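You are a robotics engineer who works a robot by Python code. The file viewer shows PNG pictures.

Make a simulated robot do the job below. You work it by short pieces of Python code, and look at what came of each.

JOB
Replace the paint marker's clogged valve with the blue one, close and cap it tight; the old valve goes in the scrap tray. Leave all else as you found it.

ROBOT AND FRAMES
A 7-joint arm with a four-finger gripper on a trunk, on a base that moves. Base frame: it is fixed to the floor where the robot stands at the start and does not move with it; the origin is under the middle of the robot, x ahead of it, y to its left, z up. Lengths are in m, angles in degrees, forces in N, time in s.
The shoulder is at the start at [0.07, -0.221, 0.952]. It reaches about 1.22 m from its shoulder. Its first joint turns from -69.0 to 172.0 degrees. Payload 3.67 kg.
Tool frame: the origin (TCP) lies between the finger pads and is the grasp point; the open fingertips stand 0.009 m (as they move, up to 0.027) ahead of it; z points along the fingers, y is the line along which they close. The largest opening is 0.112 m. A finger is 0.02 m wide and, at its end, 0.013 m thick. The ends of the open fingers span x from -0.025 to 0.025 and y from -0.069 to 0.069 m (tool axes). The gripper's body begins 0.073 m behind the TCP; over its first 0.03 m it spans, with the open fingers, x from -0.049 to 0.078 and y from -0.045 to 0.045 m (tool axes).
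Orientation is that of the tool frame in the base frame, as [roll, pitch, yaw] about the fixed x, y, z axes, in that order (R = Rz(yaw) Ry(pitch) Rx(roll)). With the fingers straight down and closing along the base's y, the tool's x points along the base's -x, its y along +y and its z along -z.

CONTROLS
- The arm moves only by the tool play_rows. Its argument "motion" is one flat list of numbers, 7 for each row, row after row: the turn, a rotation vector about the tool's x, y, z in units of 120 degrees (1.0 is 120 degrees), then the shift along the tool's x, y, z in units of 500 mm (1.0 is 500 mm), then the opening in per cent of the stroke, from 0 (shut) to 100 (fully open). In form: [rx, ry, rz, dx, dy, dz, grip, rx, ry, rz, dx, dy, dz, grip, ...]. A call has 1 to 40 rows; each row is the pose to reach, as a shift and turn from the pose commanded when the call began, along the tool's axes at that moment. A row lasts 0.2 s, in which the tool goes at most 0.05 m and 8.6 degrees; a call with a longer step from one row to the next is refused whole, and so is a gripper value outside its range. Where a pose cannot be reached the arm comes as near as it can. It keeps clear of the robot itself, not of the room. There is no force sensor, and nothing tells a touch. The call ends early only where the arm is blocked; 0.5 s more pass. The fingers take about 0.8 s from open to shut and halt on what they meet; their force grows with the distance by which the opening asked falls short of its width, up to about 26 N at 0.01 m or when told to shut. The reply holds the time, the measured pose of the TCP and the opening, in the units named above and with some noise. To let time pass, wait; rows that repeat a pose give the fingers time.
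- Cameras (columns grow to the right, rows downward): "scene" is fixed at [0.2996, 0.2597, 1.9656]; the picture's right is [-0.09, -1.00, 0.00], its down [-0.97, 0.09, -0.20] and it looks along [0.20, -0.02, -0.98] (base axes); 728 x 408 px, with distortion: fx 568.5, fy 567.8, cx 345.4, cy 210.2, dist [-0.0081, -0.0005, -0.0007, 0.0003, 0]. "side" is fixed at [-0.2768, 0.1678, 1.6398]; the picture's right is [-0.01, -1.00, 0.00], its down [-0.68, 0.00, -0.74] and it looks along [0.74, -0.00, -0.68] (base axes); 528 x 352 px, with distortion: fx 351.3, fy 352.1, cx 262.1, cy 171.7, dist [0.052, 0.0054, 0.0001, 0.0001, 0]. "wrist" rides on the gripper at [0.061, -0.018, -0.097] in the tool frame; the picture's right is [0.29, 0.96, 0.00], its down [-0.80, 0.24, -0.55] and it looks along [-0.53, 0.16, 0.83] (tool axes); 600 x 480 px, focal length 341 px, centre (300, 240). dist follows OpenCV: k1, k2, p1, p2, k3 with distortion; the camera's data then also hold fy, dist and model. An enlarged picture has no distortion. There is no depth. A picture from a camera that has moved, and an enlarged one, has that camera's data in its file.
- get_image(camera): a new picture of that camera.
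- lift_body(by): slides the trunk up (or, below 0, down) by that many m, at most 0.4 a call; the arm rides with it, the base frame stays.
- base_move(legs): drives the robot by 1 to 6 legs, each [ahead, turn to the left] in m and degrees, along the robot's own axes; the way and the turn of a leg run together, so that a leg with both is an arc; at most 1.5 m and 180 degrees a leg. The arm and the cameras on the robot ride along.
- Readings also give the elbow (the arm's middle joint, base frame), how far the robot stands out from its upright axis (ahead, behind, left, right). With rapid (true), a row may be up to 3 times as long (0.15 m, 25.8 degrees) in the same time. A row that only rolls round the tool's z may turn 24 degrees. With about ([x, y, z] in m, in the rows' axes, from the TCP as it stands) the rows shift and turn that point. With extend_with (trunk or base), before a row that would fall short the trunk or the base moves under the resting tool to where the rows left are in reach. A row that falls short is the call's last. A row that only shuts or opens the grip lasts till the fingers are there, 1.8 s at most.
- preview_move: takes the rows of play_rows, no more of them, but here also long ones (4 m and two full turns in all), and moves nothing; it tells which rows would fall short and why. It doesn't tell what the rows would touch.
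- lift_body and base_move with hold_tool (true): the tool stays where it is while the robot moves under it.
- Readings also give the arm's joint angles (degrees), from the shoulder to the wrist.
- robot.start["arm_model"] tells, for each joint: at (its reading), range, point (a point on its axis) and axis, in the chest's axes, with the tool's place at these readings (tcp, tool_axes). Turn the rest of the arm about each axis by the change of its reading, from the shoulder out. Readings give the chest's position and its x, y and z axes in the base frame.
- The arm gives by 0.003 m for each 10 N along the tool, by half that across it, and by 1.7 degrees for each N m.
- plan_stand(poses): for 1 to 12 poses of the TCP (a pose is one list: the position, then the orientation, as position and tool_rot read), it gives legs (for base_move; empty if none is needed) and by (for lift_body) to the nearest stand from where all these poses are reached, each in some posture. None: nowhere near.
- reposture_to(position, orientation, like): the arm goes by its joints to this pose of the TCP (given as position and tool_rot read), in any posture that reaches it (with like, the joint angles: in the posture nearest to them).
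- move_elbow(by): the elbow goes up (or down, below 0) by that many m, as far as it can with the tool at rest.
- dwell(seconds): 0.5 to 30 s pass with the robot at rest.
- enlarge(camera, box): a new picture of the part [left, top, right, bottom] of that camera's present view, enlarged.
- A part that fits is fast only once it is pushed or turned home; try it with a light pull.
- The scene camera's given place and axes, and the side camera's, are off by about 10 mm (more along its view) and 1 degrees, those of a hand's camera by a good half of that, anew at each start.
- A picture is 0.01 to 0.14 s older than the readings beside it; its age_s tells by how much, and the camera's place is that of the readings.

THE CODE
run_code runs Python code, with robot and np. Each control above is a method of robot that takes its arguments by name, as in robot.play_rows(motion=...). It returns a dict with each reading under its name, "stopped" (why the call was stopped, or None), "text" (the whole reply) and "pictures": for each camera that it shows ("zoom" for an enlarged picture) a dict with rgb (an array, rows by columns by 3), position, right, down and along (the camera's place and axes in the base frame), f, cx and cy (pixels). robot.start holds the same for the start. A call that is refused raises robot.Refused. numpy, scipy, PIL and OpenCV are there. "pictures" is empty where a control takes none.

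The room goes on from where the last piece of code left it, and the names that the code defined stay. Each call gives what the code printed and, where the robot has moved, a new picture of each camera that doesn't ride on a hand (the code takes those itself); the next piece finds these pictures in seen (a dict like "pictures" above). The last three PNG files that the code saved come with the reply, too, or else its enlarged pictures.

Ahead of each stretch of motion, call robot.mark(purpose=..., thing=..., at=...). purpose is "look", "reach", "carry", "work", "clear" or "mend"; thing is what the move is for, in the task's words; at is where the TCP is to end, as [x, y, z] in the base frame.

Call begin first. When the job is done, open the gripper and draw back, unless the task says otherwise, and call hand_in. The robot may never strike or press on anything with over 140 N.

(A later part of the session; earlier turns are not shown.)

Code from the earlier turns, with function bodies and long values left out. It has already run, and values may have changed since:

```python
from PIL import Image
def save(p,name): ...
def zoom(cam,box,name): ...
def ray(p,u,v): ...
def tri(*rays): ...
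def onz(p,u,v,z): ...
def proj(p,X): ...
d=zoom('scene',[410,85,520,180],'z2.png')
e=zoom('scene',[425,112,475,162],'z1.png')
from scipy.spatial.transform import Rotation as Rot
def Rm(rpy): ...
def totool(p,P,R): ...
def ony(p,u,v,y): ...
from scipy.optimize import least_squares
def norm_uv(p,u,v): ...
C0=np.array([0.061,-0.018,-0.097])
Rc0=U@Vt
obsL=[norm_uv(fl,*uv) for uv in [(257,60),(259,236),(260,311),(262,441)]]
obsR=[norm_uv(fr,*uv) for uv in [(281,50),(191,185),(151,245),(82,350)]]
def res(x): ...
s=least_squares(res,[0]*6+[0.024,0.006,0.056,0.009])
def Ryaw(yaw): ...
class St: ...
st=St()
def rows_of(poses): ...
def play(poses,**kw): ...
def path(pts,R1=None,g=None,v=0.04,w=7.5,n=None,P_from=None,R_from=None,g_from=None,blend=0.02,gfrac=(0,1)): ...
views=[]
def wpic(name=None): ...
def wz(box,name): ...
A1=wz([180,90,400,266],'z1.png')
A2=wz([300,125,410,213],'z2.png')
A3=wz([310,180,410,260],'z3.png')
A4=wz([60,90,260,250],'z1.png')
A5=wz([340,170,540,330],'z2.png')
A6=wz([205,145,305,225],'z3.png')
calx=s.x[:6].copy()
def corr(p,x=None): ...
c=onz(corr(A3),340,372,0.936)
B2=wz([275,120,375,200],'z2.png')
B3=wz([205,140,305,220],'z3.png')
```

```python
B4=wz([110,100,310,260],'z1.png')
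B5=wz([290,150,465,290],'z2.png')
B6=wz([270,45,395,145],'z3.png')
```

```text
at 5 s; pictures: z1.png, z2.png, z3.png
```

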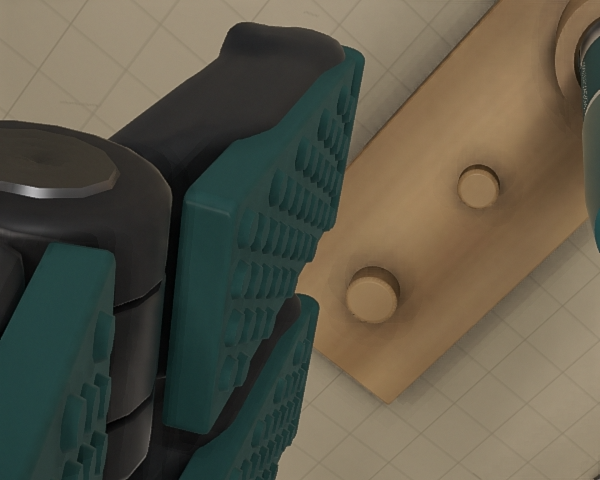

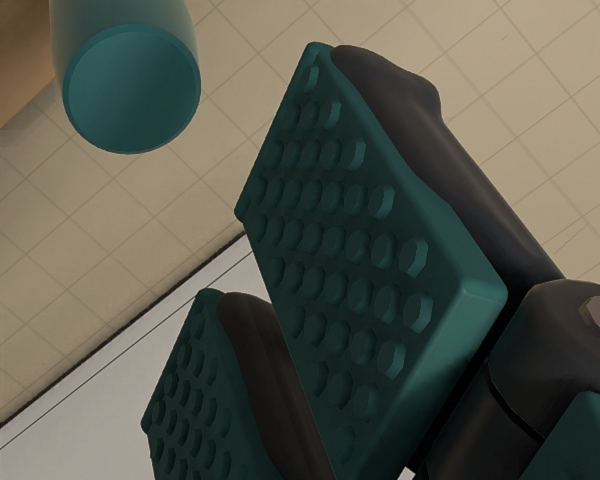

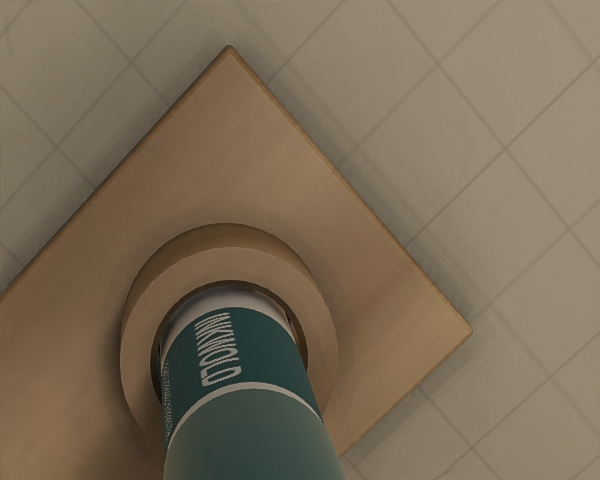

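```python
for v in views:
    t=totool(v,v['Pc'],v['Rc']); print('cam in cmd frame',t['position'],t['along'],t['right'])
pts={'cap':[(A3,339,371.5),(B2,321.5,341)],'peg1':[(A6,453,199),(B3,387,141)],'peg2':[(A6,153,283),(B3,172,363)],
'ca':[(A1,516,77),(B6,230,48)],'cb':[(A2,432,317),(B6,472,331)],'cd':[(A6,55,462),(B4,389,404)]}
for k,o in pts.items(): print(k,tri(*[ray(corr(p),u,v) for p,u,v in o]), tri(*[ray(p,u,v) for p,u,v in o]))
fing=[(0.1119,obsL,obsR),
 (0.0835,[norm_uv(A4,*uv) for uv in [(332,48),(317,236),(309,316),(297,461)]],[norm_uv(A5,*uv) for uv in [(273,38),(193,185),(157,251),(94,368)]]),
 (0.0499,[norm_uv(B4,*uv) for uv in [(364,54),(334,226),(319,303),(296,444)]],[norm_uv(B5,*uv) for uv in [(310,43),(234,213),(200,290),(141,426)]])]
def res2(x):
    C=C0+x[:3];Rc=Rot.from_rotvec(x[3:6]).as_matrix()@Rc0
    a,b,dY=x[6:9];out=[]
    for i,(op,oL,oR) in enumerate(fing):
        for s_,obs in((-1,oL),(1,oR)):
            for xx,o in zip((a,b,-b,-a),obs):
                q=Rc.T@(np.array([xx,s_*(op/2+dY),x[9+i]])-C); out+=list((q[:2]/q[2]-o)*900/2)
    out+=list(x[:3]/0.006)+list(x[3:6]/0.01)+[(x[9]-0.009)/0.001]
    for j,(k,o) in enumerate(pts.items()):
        X=x[12+3*j:15+3*j]
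        for p,u,v in o: out+=list((proj(corr(p,x[:6]),X)-[u,v])/p['f']*900/1.5)
    Z=x[12:].reshape(-1,3)[:,2]
    out+=[(Z[3]-Z[4])/0.0005,(Z[3]-Z[5])/0.0005]
    return np.array(out)
x0=np.r_[calx,0.025,0.005,0,0.009,0.018,0.024,np.concatenate([tri(*[ray(corr(p),u,v) for p,u,v in o])[0] for o in pts.values()])]
s2=least_squares(res2,x0,x_scale=0.001);print(s2.x[:12],s2.x[12:].reshape(-1,3),s2.fun.round(1),sep='\n')
print(np.sqrt(np.diag(np.linalg.inv(s2.jac.T@s2.jac))))
```

```text
cam in cmd frame [ 0.0609 -0.0189 -0.0969] [-0.5312  0.1605  0.832 ] [0.2891 0.9573 0.    ]
cam in cmd frame [ 0.062  -0.0183 -0.0966] [-0.5312  0.1576  0.8325] [0.2846 0.9586 0.0001]
cap (array([ 0.7008, -0.0002,  0.8982]), [0.0002318903713304327, 0.00023189037133044367]) (array([ 0.6984, -0.0036,  0.906 ]), [0.001032740193990873, 0.0010327401939909])
peg1 (array([ 0.7359, -0.056 ,  0.751 ]), [0.00043350677944946055, 0.00043350677944954425]) (array([ 0.734 , -0.0611,  0.7597]), [0.0009841611431622944, 0.000984161143162345])
peg2 (array([ 0.7636, -0.103 ,  0.7571]), [0.0005517708369117101, 0.000551770836911788]) (array([ 0.762 , -0.1084,  0.7666]), [0.0007756318335158508, 0.0007756318335159526])
ca (array([0.6542, 0.0115, 0.7428]), [0.00023109488693199504, 0.00023109488693192089]) (array([0.6512, 0.0068, 0.751 ]), [0.0012933366068938296, 0.001293336606893768])
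cb (array([0.7131, 0.0474, 0.7465]), [0.00024000238955592326, 0.00024000238955592816]) (array([0.7106, 0.0433, 0.7545]), [0.001279397790243361, 0.0012793977902431015])
cd (array([ 0.8124, -0.1151,  0.7451]), [0.0004688159299177751, 0.0004688159299177408]) (array([ 0.8113, -0.1205,  0.7549]), [0.0008280881968761814, 0.0008280881968761943])
[-0.0047  0.0055  0.0116  0.0005  0.0092  0.0059  0.0251  0.005   0.0003
  0.0087  0.0192  0.0248]
[[ 0.701  -0.0005  0.8971]
 [ 0.7357 -0.0572  0.7496]
 [ 0.7633 -0.1042  0.756 ]
 [ 0.6537  0.0105  0.7429]
 [ 0.7136  0.0469  0.7429]
 [ 0.8126 -0.1168  0.7429]]
[-0.7 -0.6 -0.  -0.2  0.2  0.1  0.4 -0.3  0.1 -0.5 -0.1  0.3  0.1  0.2
 -0.   0.1  0.4  0.1 -0.1  0.4  0.3  1.3  0.3  0.1  0.  -0.6 -0.3  0.2
 -0.2  0.1 -0.1 -0.4  0.1  0.2 -0.5  0.9  0.1  0.5 -0.4 -2.9  0.2 -0.4
  0.1  0.8  0.2  0.6 -0.   0.2 -0.8  0.9  1.9  0.1  0.9  0.6 -0.3 -0.2
  0.4  0.  -0.4 -0.1  0.2  0.  -0.2 -0.2  0.4  0.  -0.4  0.5  0.1 -0.4
  0.2 -0.2 -0.3  0.2  0.1 -0.2  0.1  0.2 -0.2 -0.1 -0. ]
[0.0005 0.0003 0.0011 0.0023 0.0051 0.0014 0.0001 0.0001 0.0002 0.001
 0.001  0.0011 0.0006 0.0004 0.0018 0.0013 0.0007 0.0045 0.0016 0.001
 0.0045 0.0009 0.001  0.0038 0.0008 0.0013 0.0038 0.0013 0.001  0.0038]
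at 5 s; pictures: none, as the robot has not moved
```

```python
calx=s2.x[:6].copy()
robot.mark(purpose='reach',thing="paint marker's cap",at=[0.701,0.0,0.89])
play(path([[0.701,-0.0005,0.948]],R1=Ryaw(120),g=40,v=0.03))
vC=wpic('z1.png')
```

```text
t 7.0 pos [0.7009, -0.0007, 0.949] err mm [-0.1 -0.2  1. ] rot err [ 0.17  0.1  -0.2 ] open 0.0449 stopped None 
  q [157.0, -9.5, 16.3, 99.5, 2.6, -56.0, 77.3]
view 2 cam in tool [ 0.0617 -0.0198 -0.0949] [-0.5315  0.159   0.8319] [0.2888 0.9574 0.0015]
at 7 s; pictures: scene, side, z1.png
```

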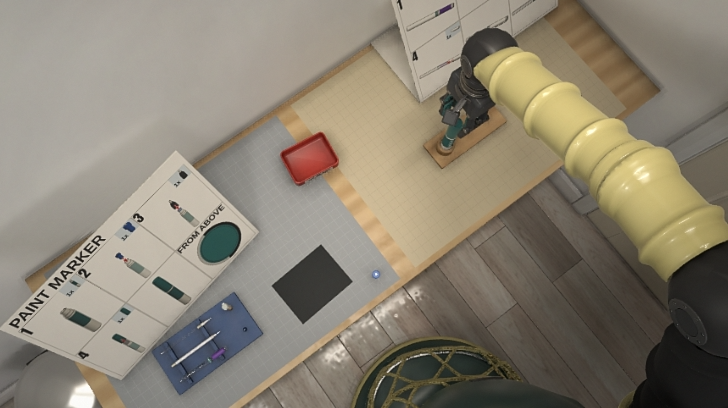

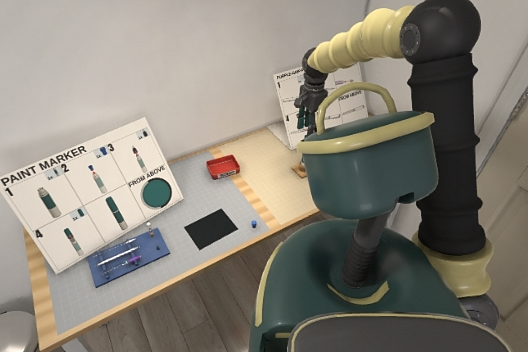

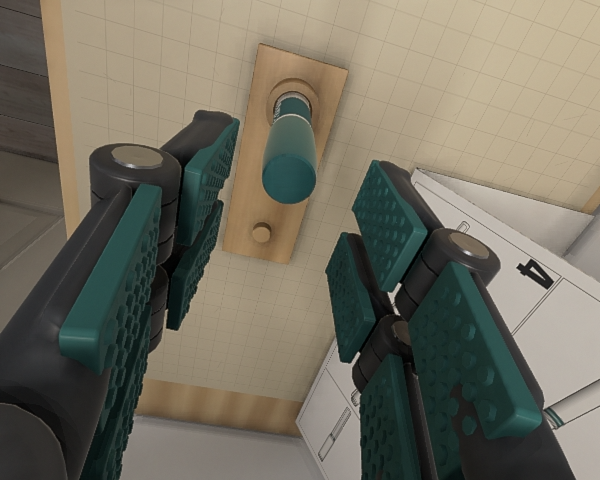

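```python
C1=wz([235,35,360,135],'z1.png')
C2=wz([230,110,355,210],'z2.png')
C3=wz([210,195,310,275],'z3.png')
```

```text
at 7 s; pictures: z1.png, z2.png, z3.png
```

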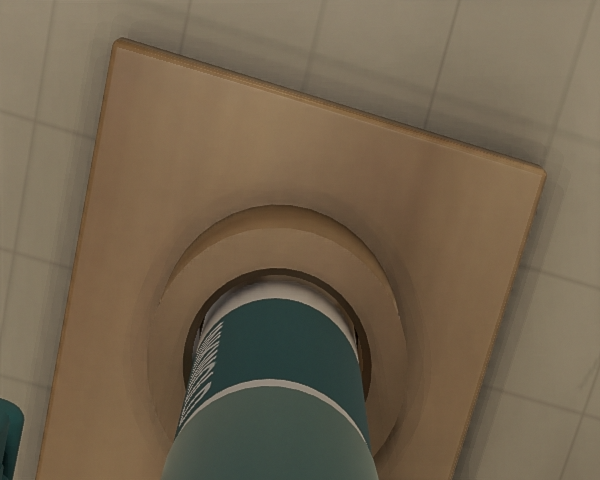

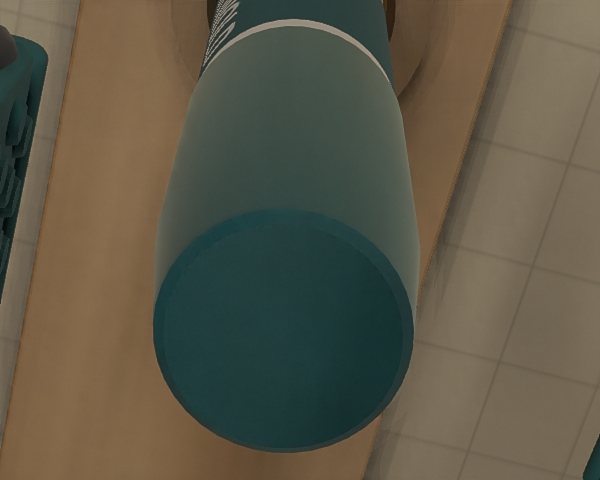

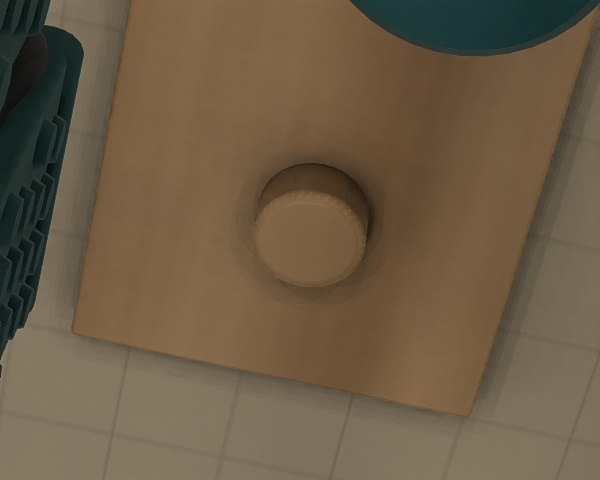

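```python
for v in views:
    t=totool(v,v['Pc'],v['Rc']); print('cam in cmd frame',t['position'],t['along'],t['right'])
pts['cap'].append((C2,283,333.5)); pts['peg2'].append((C3,310,242)); pts['ca'].append((C1,116,43)); pts['cb'].append((C1,545,174)); pts['cd'].append((C3,470,415))
pts['cc']=[(A1,25,207),(C3,73,332)]
def vid(p):
    return int(np.argmin([np.linalg.norm(np.array(p['position'])-v['position'])+np.linalg.norm(np.array(p['along'])-v['along']) for v in views]))
vd={}
def corr2(p,x=None,dv=None):
    q=corr(p,x)
    if dv is None: dv=vd.get(vid(p))
    if dv is None: return q
    Rd=Rot.from_rotvec(dv[3:]).as_matrix()
    q['position']=q['position']+dv[:3]
    for k in('right','down','along'): q[k]=Rd@q[k]
    return q
nv=3
def res3(x):
    C=C0+x[:3];Rc=Rot.from_rotvec(x[3:6]).as_matrix()@Rc0
    a,b,dY=x[6:9];out=[]
    for i,(op,oL,oR) in enumerate(fing):
        for s_,obs in((-1,oL),(1,oR)):
            for xx,o in zip((a,b,-b,-a),obs):
                q=Rc.T@(np.array([xx,s_*(op/2+dY),x[9+i]])-C); out+=list((q[:2]/q[2]-o)*900/2)
    out+=list(x[:3]/0.006)+list(x[3:6]/0.01)+[(x[9]-0.009)/0.0007]
    DV=x[12:12+6*nv].reshape(-1,6); XX=x[12+6*nv:].reshape(-1,3)
    out+=list((DV/np.array([.0004]*3+[.0012]*3)).ravel())
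    for j,(k,o) in enumerate(pts.items()):
        for p,u,v in o: out+=list((proj(corr2(p,x[:6],DV[vid(p)]),XX[j])-[u,v])/p['f']*1600/2)
    Z=XX[:,2]
    out+=[(Z[3]-Z[4])/0.0005,(Z[3]-Z[5])/0.0005,(Z[3]-Z[6])/0.0005]
    return np.array(out)
x0=np.r_[s2.x[:12],np.zeros(6*nv),np.concatenate([tri(*[ray(corr(p),u,v) for p,u,v in o])[0] for o in pts.values()])]
s3=least_squares(res3,x0,x_scale=0.001);print(s3.x[:12],s3.x[12:12+6*nv].reshape(-1,6),s3.x[12+6*nv:].reshape(-1,3),s3.fun.round(1),sep='\n')
print(np.sqrt(np.diag(np.linalg.inv(s3.jac.T@s3.jac))))
calx=s3.x[:6].copy(); vd={i:s3.x[12+6*i:18+6*i] for i in range(nv)}
def fitring(obs,x0):
    # obs: list of (pic,[(u,v)..]) on a level circle ; returns cx,cy,z,r
    def f(x):
        return np.array([(np.linalg.norm(onz(corr2(p),u,v,x[2])[:2]-x[:2])-x[3])*1000 for p,L in obs for u,v in L])
    s=least_squares(f,x0,x_scale=0.001); return s.x,np.abs(s.fun).max()
print('cap lower rim',fitring([(A3,[(165,124),(180,83),(215,52),(271,37),(310,46),(340,67)]),(B2,[(180,113),(205,68),(240,45),(285,35),(335,47),(370,76)]),(C2,[(202,76),(240,40),(296,26),(350,42),(387,82)])],[0.7,0,0.85,0.012]))
print('socket rim',fitring([(A2,[(127,248),(150,180),(200,141),(247,133),(310,152),(353,232),(340,280)]),(B6,[(121,355),(150,287),(225,247),(300,277),(338,360)]),(C1,[(148,350),(185,268),(275,228),(365,268),(405,370)])],[0.7,0,0.77,0.02]))
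```

```text
cam in cmd frame [ 0.0609 -0.0189 -0.0969] [-0.5312  0.1605  0.832 ] [0.2891 0.9573 0.    ]
cam in cmd frame [ 0.062  -0.0183 -0.0966] [-0.5312  0.1576  0.8325] [0.2846 0.9586 0.0001]
cam in cmd frame [ 0.0613 -0.0198 -0.0961] [-0.5292  0.1572  0.8338] [0.2854 0.9584 0.0005]
[-0.0053  0.0054  0.0113  0.0003  0.0156  0.0054  0.0251  0.005   0.0004
  0.0088  0.0195  0.0252]
[[-0.0001  0.0003  0.0001  0.0005  0.0002  0.0004]
 [-0.0005 -0.0003 -0.0003 -0.001   0.0008 -0.0001]
 [ 0.0006  0.0001  0.0002  0.0005 -0.0006  0.0001]]
[[ 0.6989 -0.0008  0.8986]
 [ 0.733  -0.0567  0.7509]
 [ 0.7609 -0.1036  0.7562]
 [ 0.6514  0.0105  0.7453]
 [ 0.7106  0.0465  0.7454]
 [ 0.8086 -0.1155  0.7452]
 [ 0.749  -0.151   0.7454]]
[-0.3 -0.7  0.  -0.4  0.1 -0.1 -0.  -0.1 -0.2 -0.7 -0.1  0.2  0.2  0.3
  0.2  0.4  0.7  0.2 -0.   0.3  0.3  1.2  0.   0.2 -0.3 -0.6 -0.4  0.2
 -0.2  0.1 -0.  -0.2  0.1  0.3 -0.5  0.8 -0.   0.4 -0.6 -2.9  0.  -0.3
  0.1  0.7  0.2  0.6  0.1  0.3 -0.9  0.9  1.9  0.   1.6  0.5 -0.2 -0.4
  0.7  0.3  0.5  0.2  0.3 -1.2 -0.8 -0.8 -0.8  0.7 -0.1  1.5  0.1  0.5
  0.4 -0.5  0.1  0.3 -0.1 -0.2 -1.   0.4  0.8 -0.   0.   0.  -0.1 -0.2
  0.1  0.3 -0.2 -0.2  0.   0.9  0.2 -0.6  0.4 -0.1  0.  -0.2 -0.5 -0.3
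  0.2  0.4 -0.2  0.4  0.  -0.1  0.  -0.2  0.3 -0.6  0.2  0.2 -0.7 -0.2
  0.1 -0.2]
[0.0005 0.0003 0.0009 0.0022 0.0041 0.0015 0.0001 0.0001 0.0002 0.0007
 0.0007 0.0008 0.0003 0.0004 0.0004 0.0011 0.0011 0.0011 0.0003 0.0003
 0.0004 0.001  0.001  0.0011 0.0003 0.0004 0.0004 0.0011 0.0011 0.0011
 0.0005 0.0004 0.0013 0.0012 0.0007 0.0038 0.001  0.0009 0.0032 0.0008
 0.0007 0.0031 0.0007 0.001  0.0032 0.0012 0.001  0.0032 0.0009 0.0012
 0.0031]
cap lower rim (array([ 0.699 , -0.0011,  0.8385,  0.0129]), np.float64(0.16207349043616087))
socket rim (array([ 0.699 , -0.0012,  0.7701,  0.0199]), np.float64(0.44430225583645677))
at 7 s; pictures: none, as the robot has not moved
```

```python
Cn=np.array([0.0612,-0.0184,-0.0967])
def campose_tool(p):
    Rc=np.array([p['right'],p['down'],p['along']]).T
    U,_,Vt=np.linalg.svd(Rc);Rc=U@Vt
    Rt=Rc@Rc0.T
    return np.array(p['position'])-Rt@Cn,Rt
def tcam(p):
    """true camera in the tool frame, with this picture's intrinsics"""
    q=dict(p); q['position']=C0+calx[:3]; q['right'],q['down'],q['along']=(Rot.from_rotvec(calx[3:6]).as_matrix()@Rc0).T
    return q
M=np.array([0.699,-0.001])
play(path([[M[0],M[1],0.882]],g=40,v=0.025))
vD=wpic('z1.png')
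for v in views:
    P,R=campose_tool(v); print('cam-derived - cmd',(P-v['Pc'])*1000,Rot.from_matrix(R@v['Rc'].T).as_rotvec(degrees=True).round(2),' read - cmd',(v['P']-v['Pc'])*1000,Rot.from_matrix(v['R']@v['Rc'].T).as_rotvec(degrees=True).round(2))
D1=wz([190,220,390,380],'z2.png')
D2=wz([200,60,400,220],'z3.png')
```

```text
t 8.2 pos [0.6984, -0.0015, 0.8846] err mm [-0.6 -0.5  2.6] rot err [ 0.07  0.27 -0.1 ] open 0.0449 stopped None 
  q [153.4, -10.7, 15.7, 102.3, 3.0, -49.4, 76.9]
view 3 cam in tool [ 0.061  -0.0182 -0.0965] [-0.531   0.1614  0.8318] [ 0.2886  0.9574 -0.0015]
cam-derived - cmd [ 0.5126 -0.5629  0.3229] [-0.02 -0.12 -0.03]  read - cmd [0.8 0.9 0.5] [-0.  -0.1 -0.1]
cam-derived - cmd [-0.6222  0.0184 -0.0393] [-0.07 -0.04 -0.29]  read - cmd [ 0.289  -1.1722 -0.2   ] [-0.09  0.05 -0.3 ]
cam-derived - cmd [-1.6565 -0.8079 -0.6935] [-0.    0.12 -0.25]  read - cmd [-0.1 -0.2  1. ] [ 0.17  0.1  -0.2 ]
cam-derived - cmd [-0.1587 -0.7055  2.559 ] [ 0.01  0.16 -0.16]  read - cmd [-0.6 -0.5  2.6] [ 0.07  0.27 -0.1 ]
at 8 s; pictures: scene, side, z1.png, z2.png, z3.png
```

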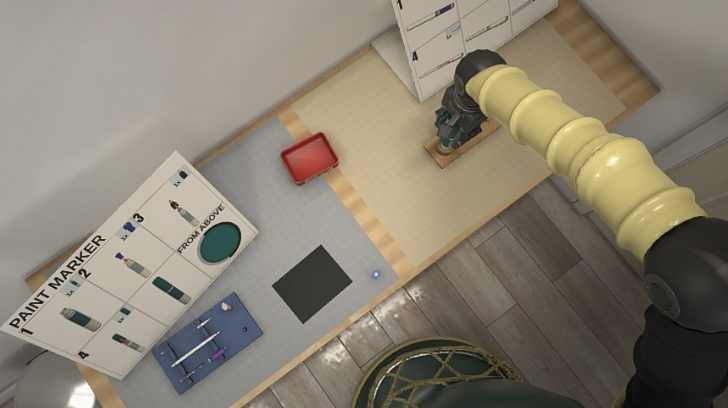

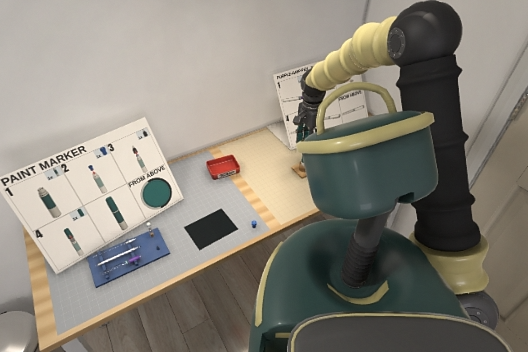

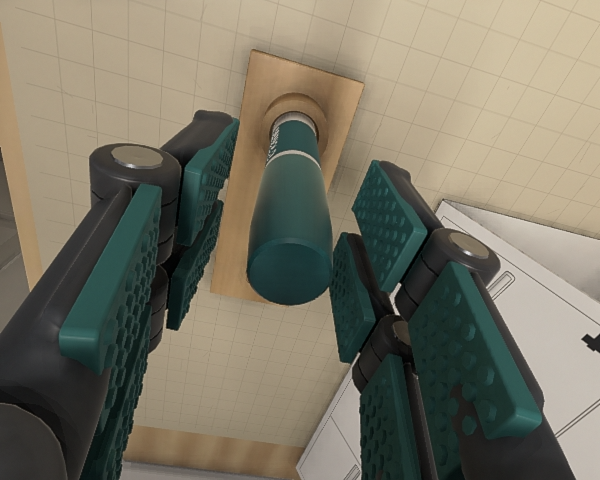

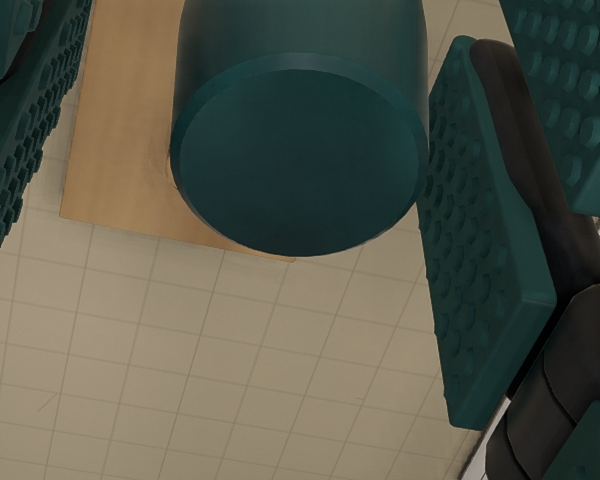

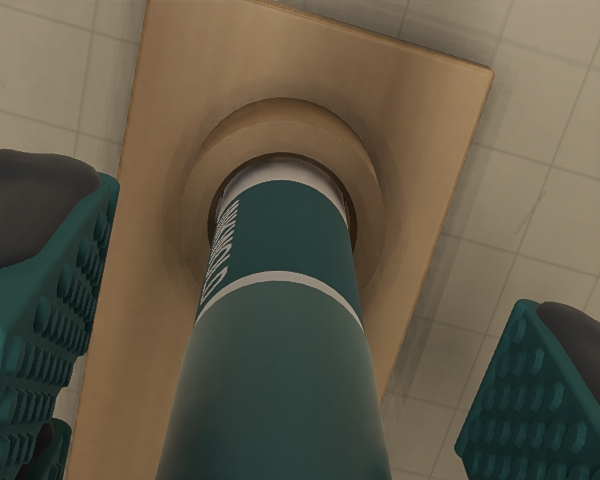

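```python
def ring_tool(p,L,r=None,z=None,x0=(0,0,0.03,0.01)):
    q=tcam(p)
    def un(x):
        y=list(x[:2]); i=2
        if z is None: y.append(x[i]); i+=1
        else: y.append(z)
        y.append(x[i] if r is None else r); return np.array(y)
    def f(x):
        y=un(x); return np.array([(np.linalg.norm(onz(q,u,v,y[2])[:2]-y[:2])-y[3])*1000 for u,v in L])
    xi=list(x0[:2])+([x0[2]] if z is None else [])+([x0[3]] if r is None else [])
    s=least_squares(f,xi,x_scale=0.001); return un(s.x)*1000,round(np.abs(s.fun).max(),2)
capt=fitring([(A3,[(241,385),(437,358),(345,291),(330,452)]),(B2,[(210,345),(433,337),(325,236),(317,446)]),(C2,[(163,333),(403,333),(283,221),(283,447)])],[0.7,0,0.9,0.01]);print(capt)
print('top',ring_tool(D1,[(180,160),(419,165),(300,69),(300,256),(215,97),(386,98)],r=capt[0][3],x0=(0,0,-0.015,0)))
print('rim',ring_tool(D2,[(194,325),(230,293),(281,281),(330,296),(362,331)],r=0.0129))
print('socket',ring_tool(D2,[(181,222),(212,148),(283,120),(355,150),(385,225)],r=0.0199,x0=(0,0,0.11,0)))
print('corner',onz(tcam(D2),493,73,0.8846-0.7453), vD['Rc'].T@(np.array([0.7106,0.0465,0.7454])-vD['Pc']))
```

```text
(array([ 0.699 , -0.0009,  0.899 ,  0.0105]), np.float64(0.22358126275600665))
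top (array([  0.4284,   1.4086, -14.6787,  10.5168]), np.float64(0.07))
rim (array([ 1.1651,  1.0305, 43.4539, 12.9   ]), np.float64(0.09))
socket (array([  0.548 ,   1.3901, 115.537 ,  19.9   ]), np.float64(0.04))
corner [0.036  0.0351 0.1393] [0.0353 0.0338 0.1366]
at 8 s; pictures: none, as the robot has not moved
```

```python
Mc=np.array([0.6998,0.0])
P=np.array([Mc[0],Mc[1],0.882])
play([(P,st.R,30),(P,st.R,0),(P,st.R,0)])
vE=wpic('z1.png')
E1=wz([190,220,390,380],'z2.png')
E2=wz([200,60,400,220],'z3.png')
```

```text
t 9.0 pos [0.6999, 0.0006, 0.8833] err mm [0.1 0.6 1.3] rot err [ 0.16  0.32 -0.1 ] open 0.0238 stopped None 
  q [153.3, -10.7, 15.7, 102.3, 3.1, -49.3, 76.9]
view 4 cam in tool [ 0.0604 -0.0188 -0.0961] [-0.5322  0.1633  0.8308] [ 0.2889  0.9573 -0.0031]
at 9 s; pictures: scene, side, z1.png, z2.png, z3.png
```

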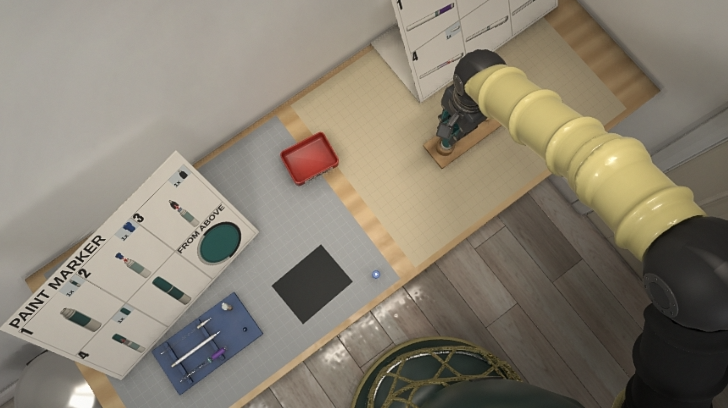

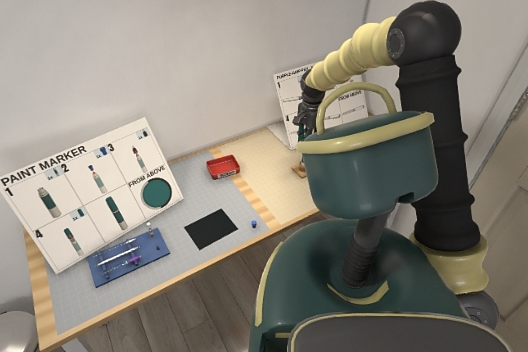

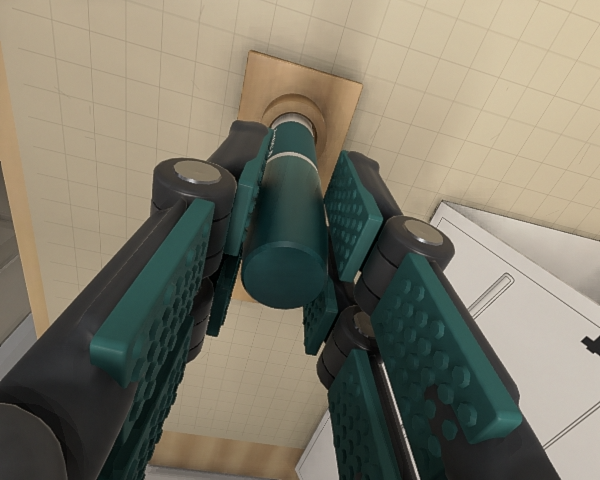

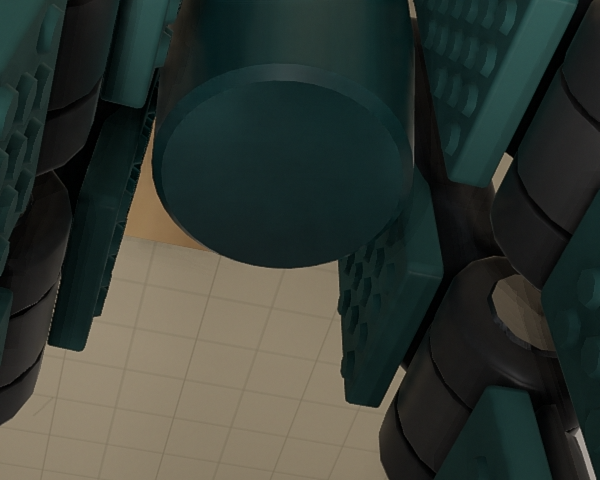

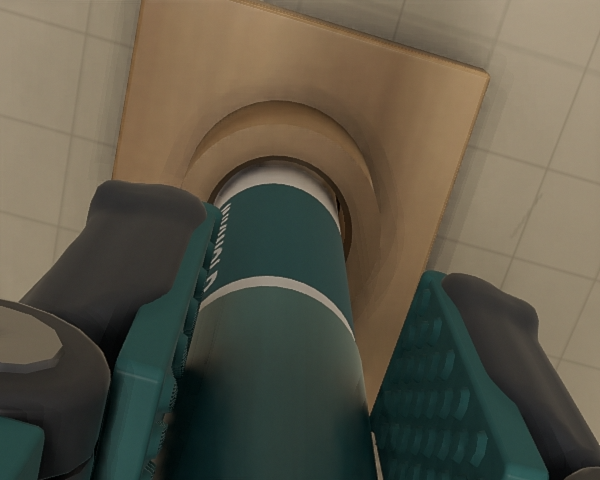

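```python
print('top',ring_tool(E1,[(161,170),(403,177),(283,80),(283,267),(197,108),(369,110)],r=capt[0][3],x0=(0,0,-0.015,0)))
print('rim',ring_tool(E2,[(203,310),(235,291),(272,285),(320,303),(355,342)],r=0.0129))
robot.mark(purpose='work',thing="paint marker's cap: pull off",at=[Mc[0],Mc[1],0.898])
play(path([[Mc[0],Mc[1],0.898]],n=5))
vF=wpic('z1.png')
F1=wz([190,220,390,380],'z2.png')
F2=wz([200,60,400,220],'z3.png')
```

```text
top (array([ -0.3541,   0.0667, -15.7781,  10.5168]), np.float64(0.11))
rim (array([-0.7093,  0.1935, 46.1489, 12.9   ]), np.float64(0.17))
t 10.3 pos [0.6997, 0.0003, 0.8995] err mm [-0.1  0.3  1.5] rot err [ 0.07  0.27 -0.1 ] open 0.0238 stopped None 
  q [154.3, -10.2, 16.1, 101.8, 2.6, -50.8, 77.3]
view 5 cam in tool [ 0.06   -0.0193 -0.0968] [-0.5328  0.1612  0.8308] [ 0.287   0.9579 -0.0018]
at 10 s; pictures: scene, side, z1.png, z2.png, z3.png
```

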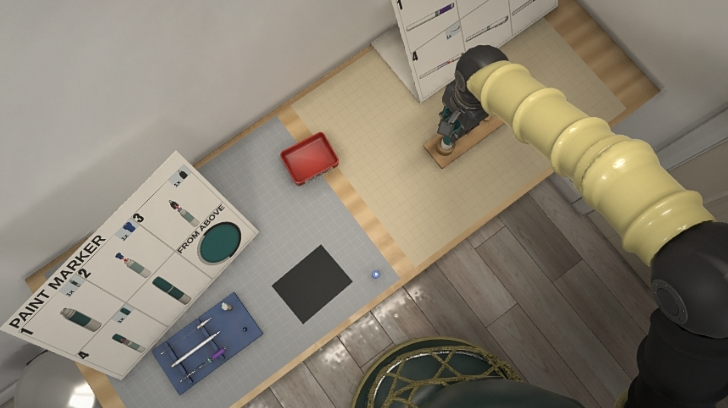

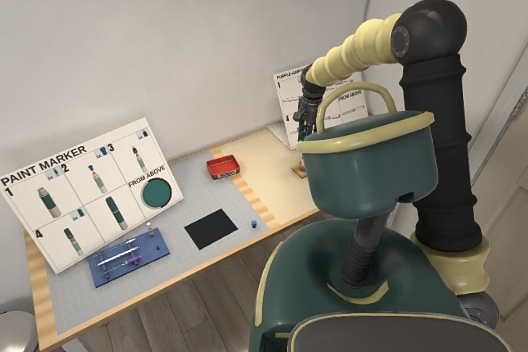

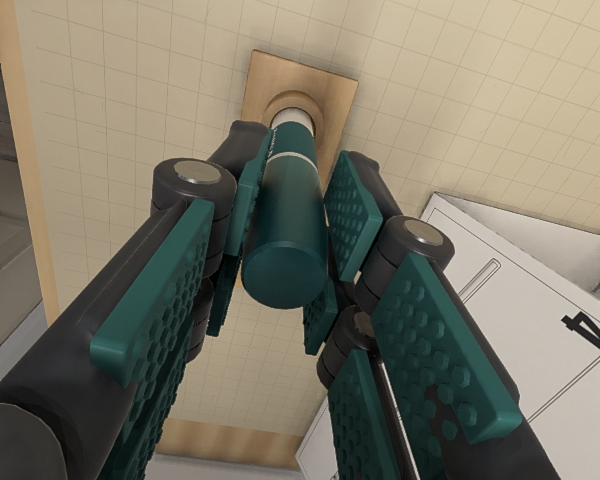

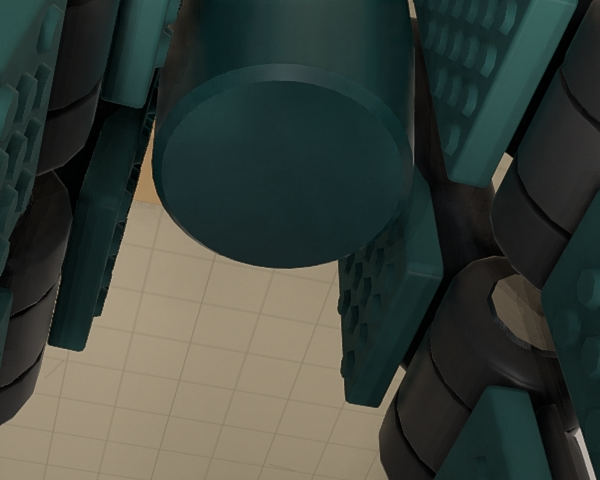

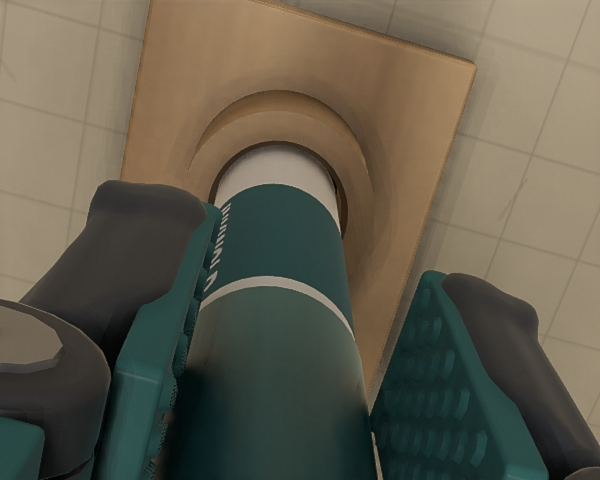

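```python
G1=wz([255,85,330,145],'z1.png')
G2=zoom('side',[287,150,317,185],'z2.png')
G3=zoom('scene',[428,130,468,165],'z3.png')
```

```text
z2.png (354, 528, 3) {'position': array([-0.2768,  0.1678,  1.6398]), 'right': array([-0.0063, -1.    ,  0.    ]), 'down': array([-0.6753,  0.0042, -0.7375]), 'along': array([ 0.7375, -0.0046, -0.6753]), 'f': 3561.9, 'cx': -140.2, 'cy': 219.5, 'age_s': 0.07}
z3.png (409, 728, 3) {'position': array([0.2996, 0.2597, 1.9656]), 'right': array([-0.0907, -0.9959,  0.    ]), 'down': array([-0.9747,  0.0888, -0.205 ]), 'along': array([ 0.2042, -0.0186, -0.9788]), 'f': 6628.9, 'cx': -832.5, 'cy': 936.1, 'age_s': 0.072}
at 10 s; pictures: z1.png, z2.png, z3.png
```

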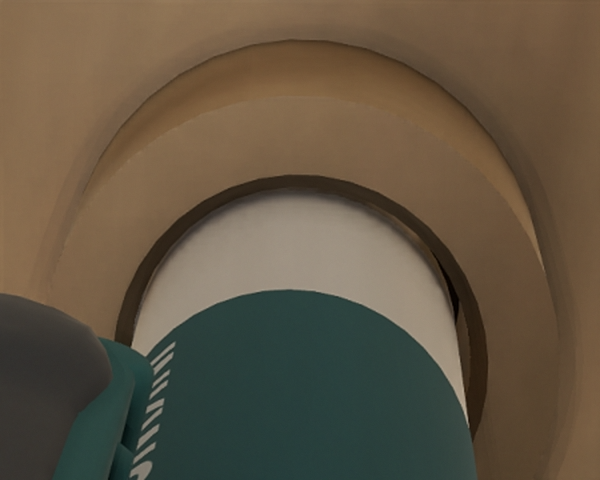

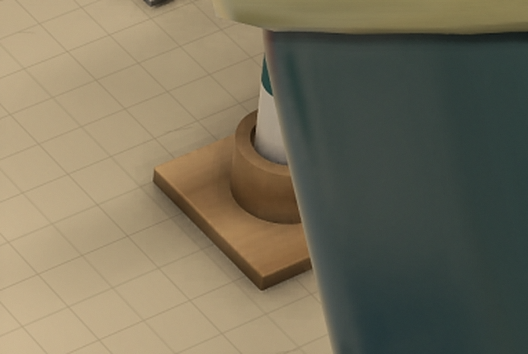

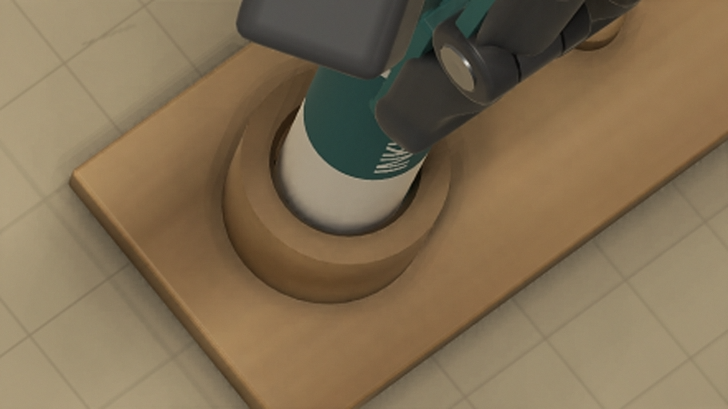

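```python
zoom('scene',[52,298,112,338],'z1.png')
zoom('scene',[185,212,255,272],'z2.png')
zoom('side',[28,178,76,226],'z3.png');
```

```text
z1.png (409, 728, 3) {'position': array([0.2996, 0.2597, 1.9656]), 'right': array([-0.0907, -0.9959,  0.    ]), 'down': array([-0.9747,  0.0888, -0.205 ]), 'along': array([ 0.2042, -0.0186, -0.9788]), 'f': 5763.7, 'cx': 3041.9, 'cy': -894.1, 'age_s': 0.072}
z2.png (409, 728, 3) {'position': array([0.2996, 0.2597, 1.9656]), 'right': array([-0.0907, -0.9959,  0.    ]), 'down': array([-0.9747,  0.0888, -0.205 ]), 'along': array([ 0.2042, -0.0186, -0.9788]), 'f': 3861.4, 'cx': 1216.5, 'cy': -12.2, 'age_s': 0.072}
z3.png (354, 528, 3) {'position': array([-0.2768,  0.1678,  1.6398]), 'right': array([-0.0063, -1.    ,  0.    ]), 'down': array([-0.6753,  0.0042, -0.7375]), 'along': array([ 0.7375, -0.0046, -0.6753]), 'f': 2634.5, 'cx': 1809.3, 'cy': -45.9, 'age_s': 0.07}
at 10 s; pictures: z1.png, z2.png, z3.png
```

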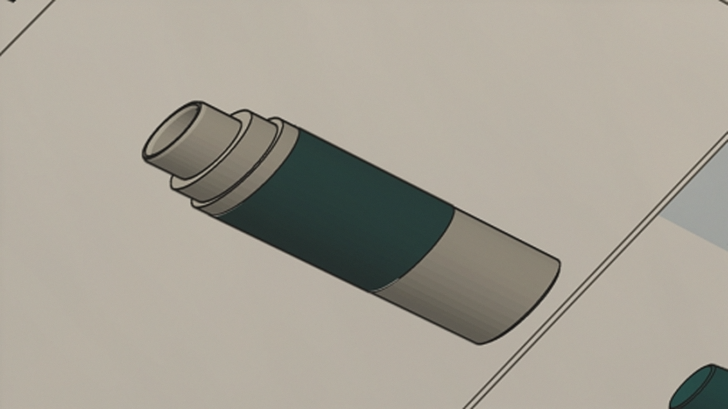

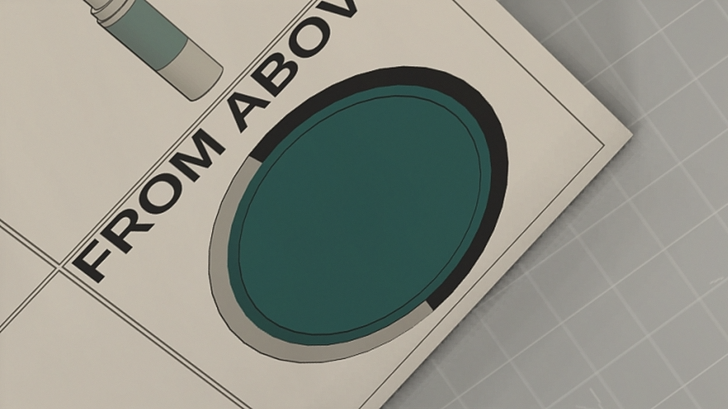

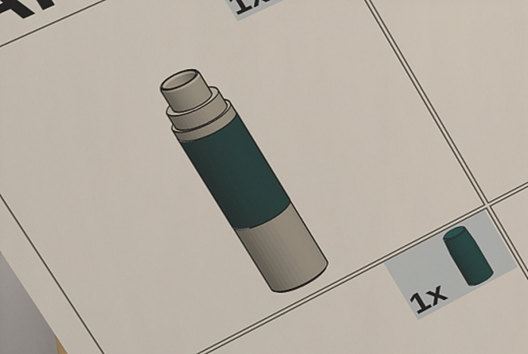

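```python
robot.mark(purpose='mend',thing="paint marker: seat it in its stand again",at=[Mc[0],Mc[1],0.880])
play(path([[Mc[0],Mc[1],0.880]],n=5))
vG=wpic('z1.png')
H1=wz([190,220,390,380],'z2.png')
H2=wz([200,60,400,220],'z3.png')
```

```text
t 11.5 pos [0.6999, -0.0011, 0.8834] err mm [ 0.1 -1.1  3.4] rot err [ 0.12  0.19 -0.1 ] open 0.0238 stopped None 
  q [153.1, -10.5, 15.9, 102.2, 2.7, -49.2, 77.2]
view 6 cam in tool [ 0.0602 -0.0192 -0.0962] [-0.5313  0.1592  0.8321] [ 0.2866  0.958  -0.0003]
at 12 s; pictures: scene, side, z1.png, z2.png, z3.png
```

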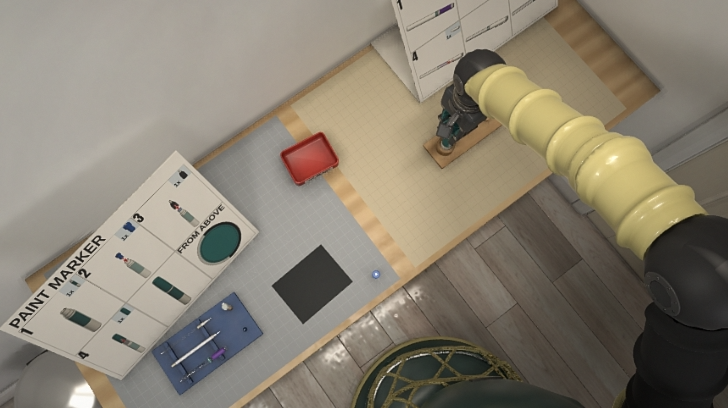

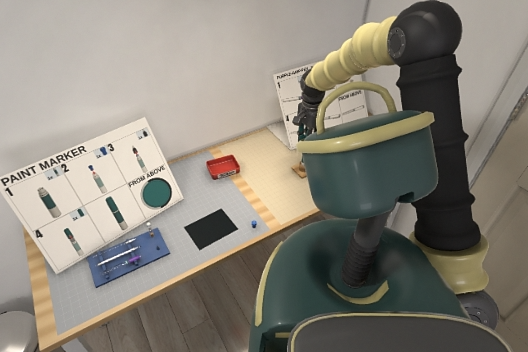

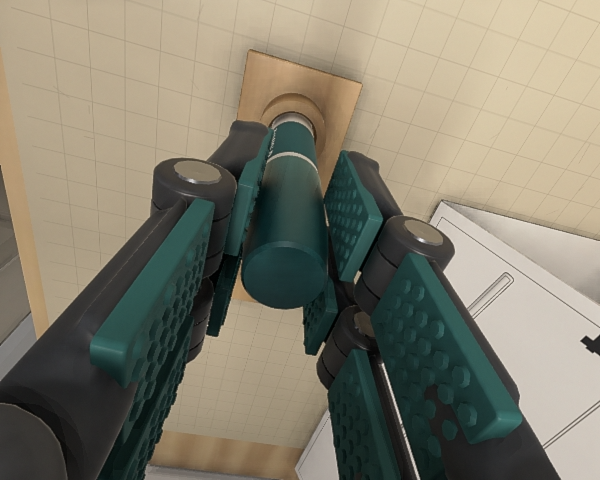

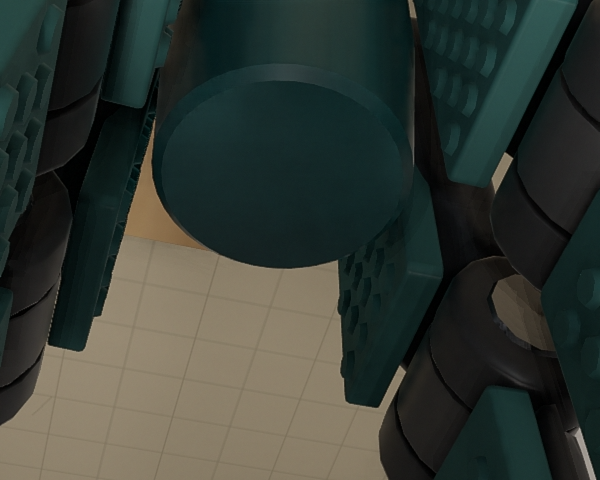

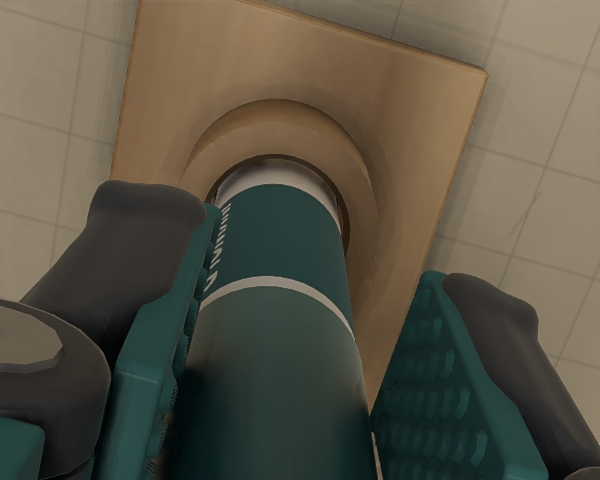

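```python
robot.mark(purpose='work',thing="paint marker's cap: turn it loose",at=[Mc[0],Mc[1],0.880])
play(path([[Mc[0],Mc[1],0.880]],R1=Ryaw(150),n=4))
vH=wpic('z1.png')
I1=wz([190,220,390,380],'z2.png')
I2=wz([200,60,400,220],'z3.png')
```

```text
t 12.6 pos [0.7004, -0.0006, 0.8829] err mm [ 0.6 -0.6  2.9] rot err [ 0.19  0.12 -0.3 ] open 0.0238 stopped None 
  q [151.2, -4.4, 21.3, 102.4, -8.4, -49.5, 56.6]
view 7 cam in tool [ 0.0618 -0.0192 -0.0958] [-0.5339  0.1586  0.8305] [0.2859 0.9582 0.0008]
at 13 s; pictures: scene, side, z1.png, z2.png, z3.png
```

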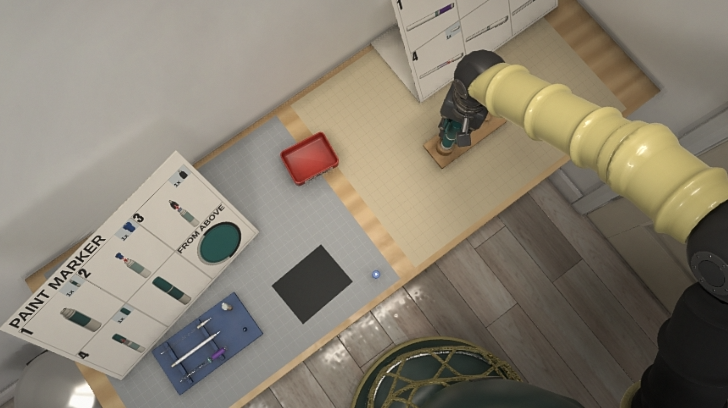

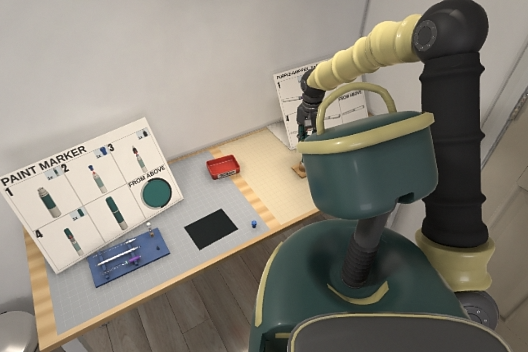

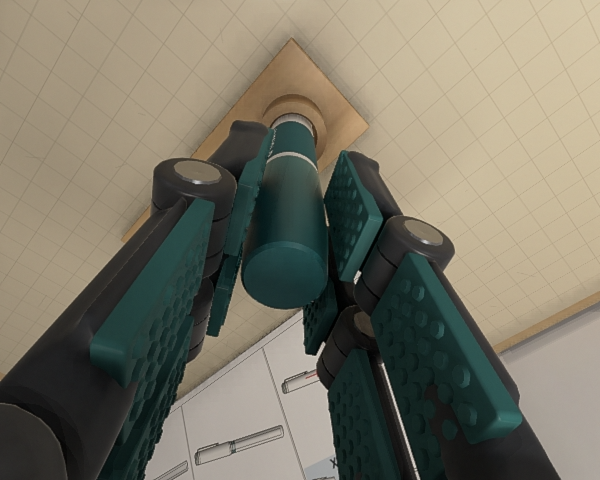

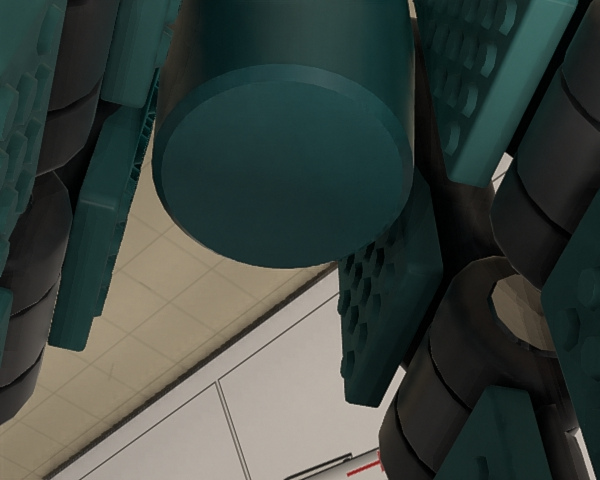

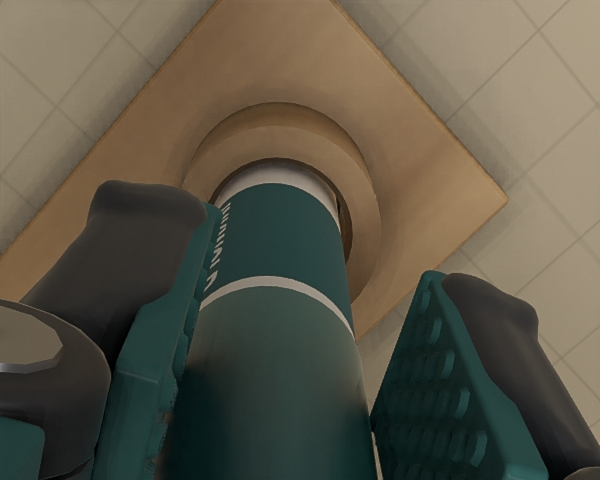

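```python
stand_ref=robot.enlarge(camera='scene',box=[410,110,480,180])['pictures']['zoom']
SC=np.array([Mc[0],Mc[1],0.7555])   # middle of the socket, in commanded coordinates
def lean(zt,yaw,tilt,az,g=0,off=(0,0)):
    """tool pose on the marker's axis leaned by tilt (deg) toward azimuth az about the socket's middle; zt = TCP height when upright"""
    a=np.radians(az); Rl=Rot.from_rotvec(np.radians(tilt)*np.array([-np.sin(a),np.cos(a),0])).as_matrix()
    return (SC+np.array([off[0],off[1],0])+Rl@np.array([0,0,zt-SC[2]]),Rl@Ryaw(yaw),g)
robot.mark(purpose='work',thing="paint marker: wedge it in its socket",at=[float(x) for x in lean(0.882,150,4,240)[0]])
play([lean(0.880+0.002*s_,150,4*s_,240) for s_ in (0.15,0.45,0.8,1.0)])
vI=wpic('z1.png')
J2=wz([200,60,400,220],'z2.png')
now=robot.enlarge(camera='scene',box=[410,110,480,180])['pictures']['zoom']
Image.fromarray(np.vstack([stand_ref['rgb'],now['rgb']])).save('z3.png')
```

```text
t 13.9 pos [0.6938, -0.0079, 0.8841] err mm [-1.5879 -0.258   2.4081] rot err [ 0.12 -0.19  0.  ] open 0.0238 stopped None 
  q [152.2, -1.7, 21.5, 105.3, -8.2, -45.0, 55.4]
view 8 cam in tool [ 0.0617 -0.018  -0.0967] [-0.5307  0.162   0.8319] [ 0.288   0.9576 -0.0027]
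at 14 s; pictures: scene, side, z1.png, z2.png, z3.png
```

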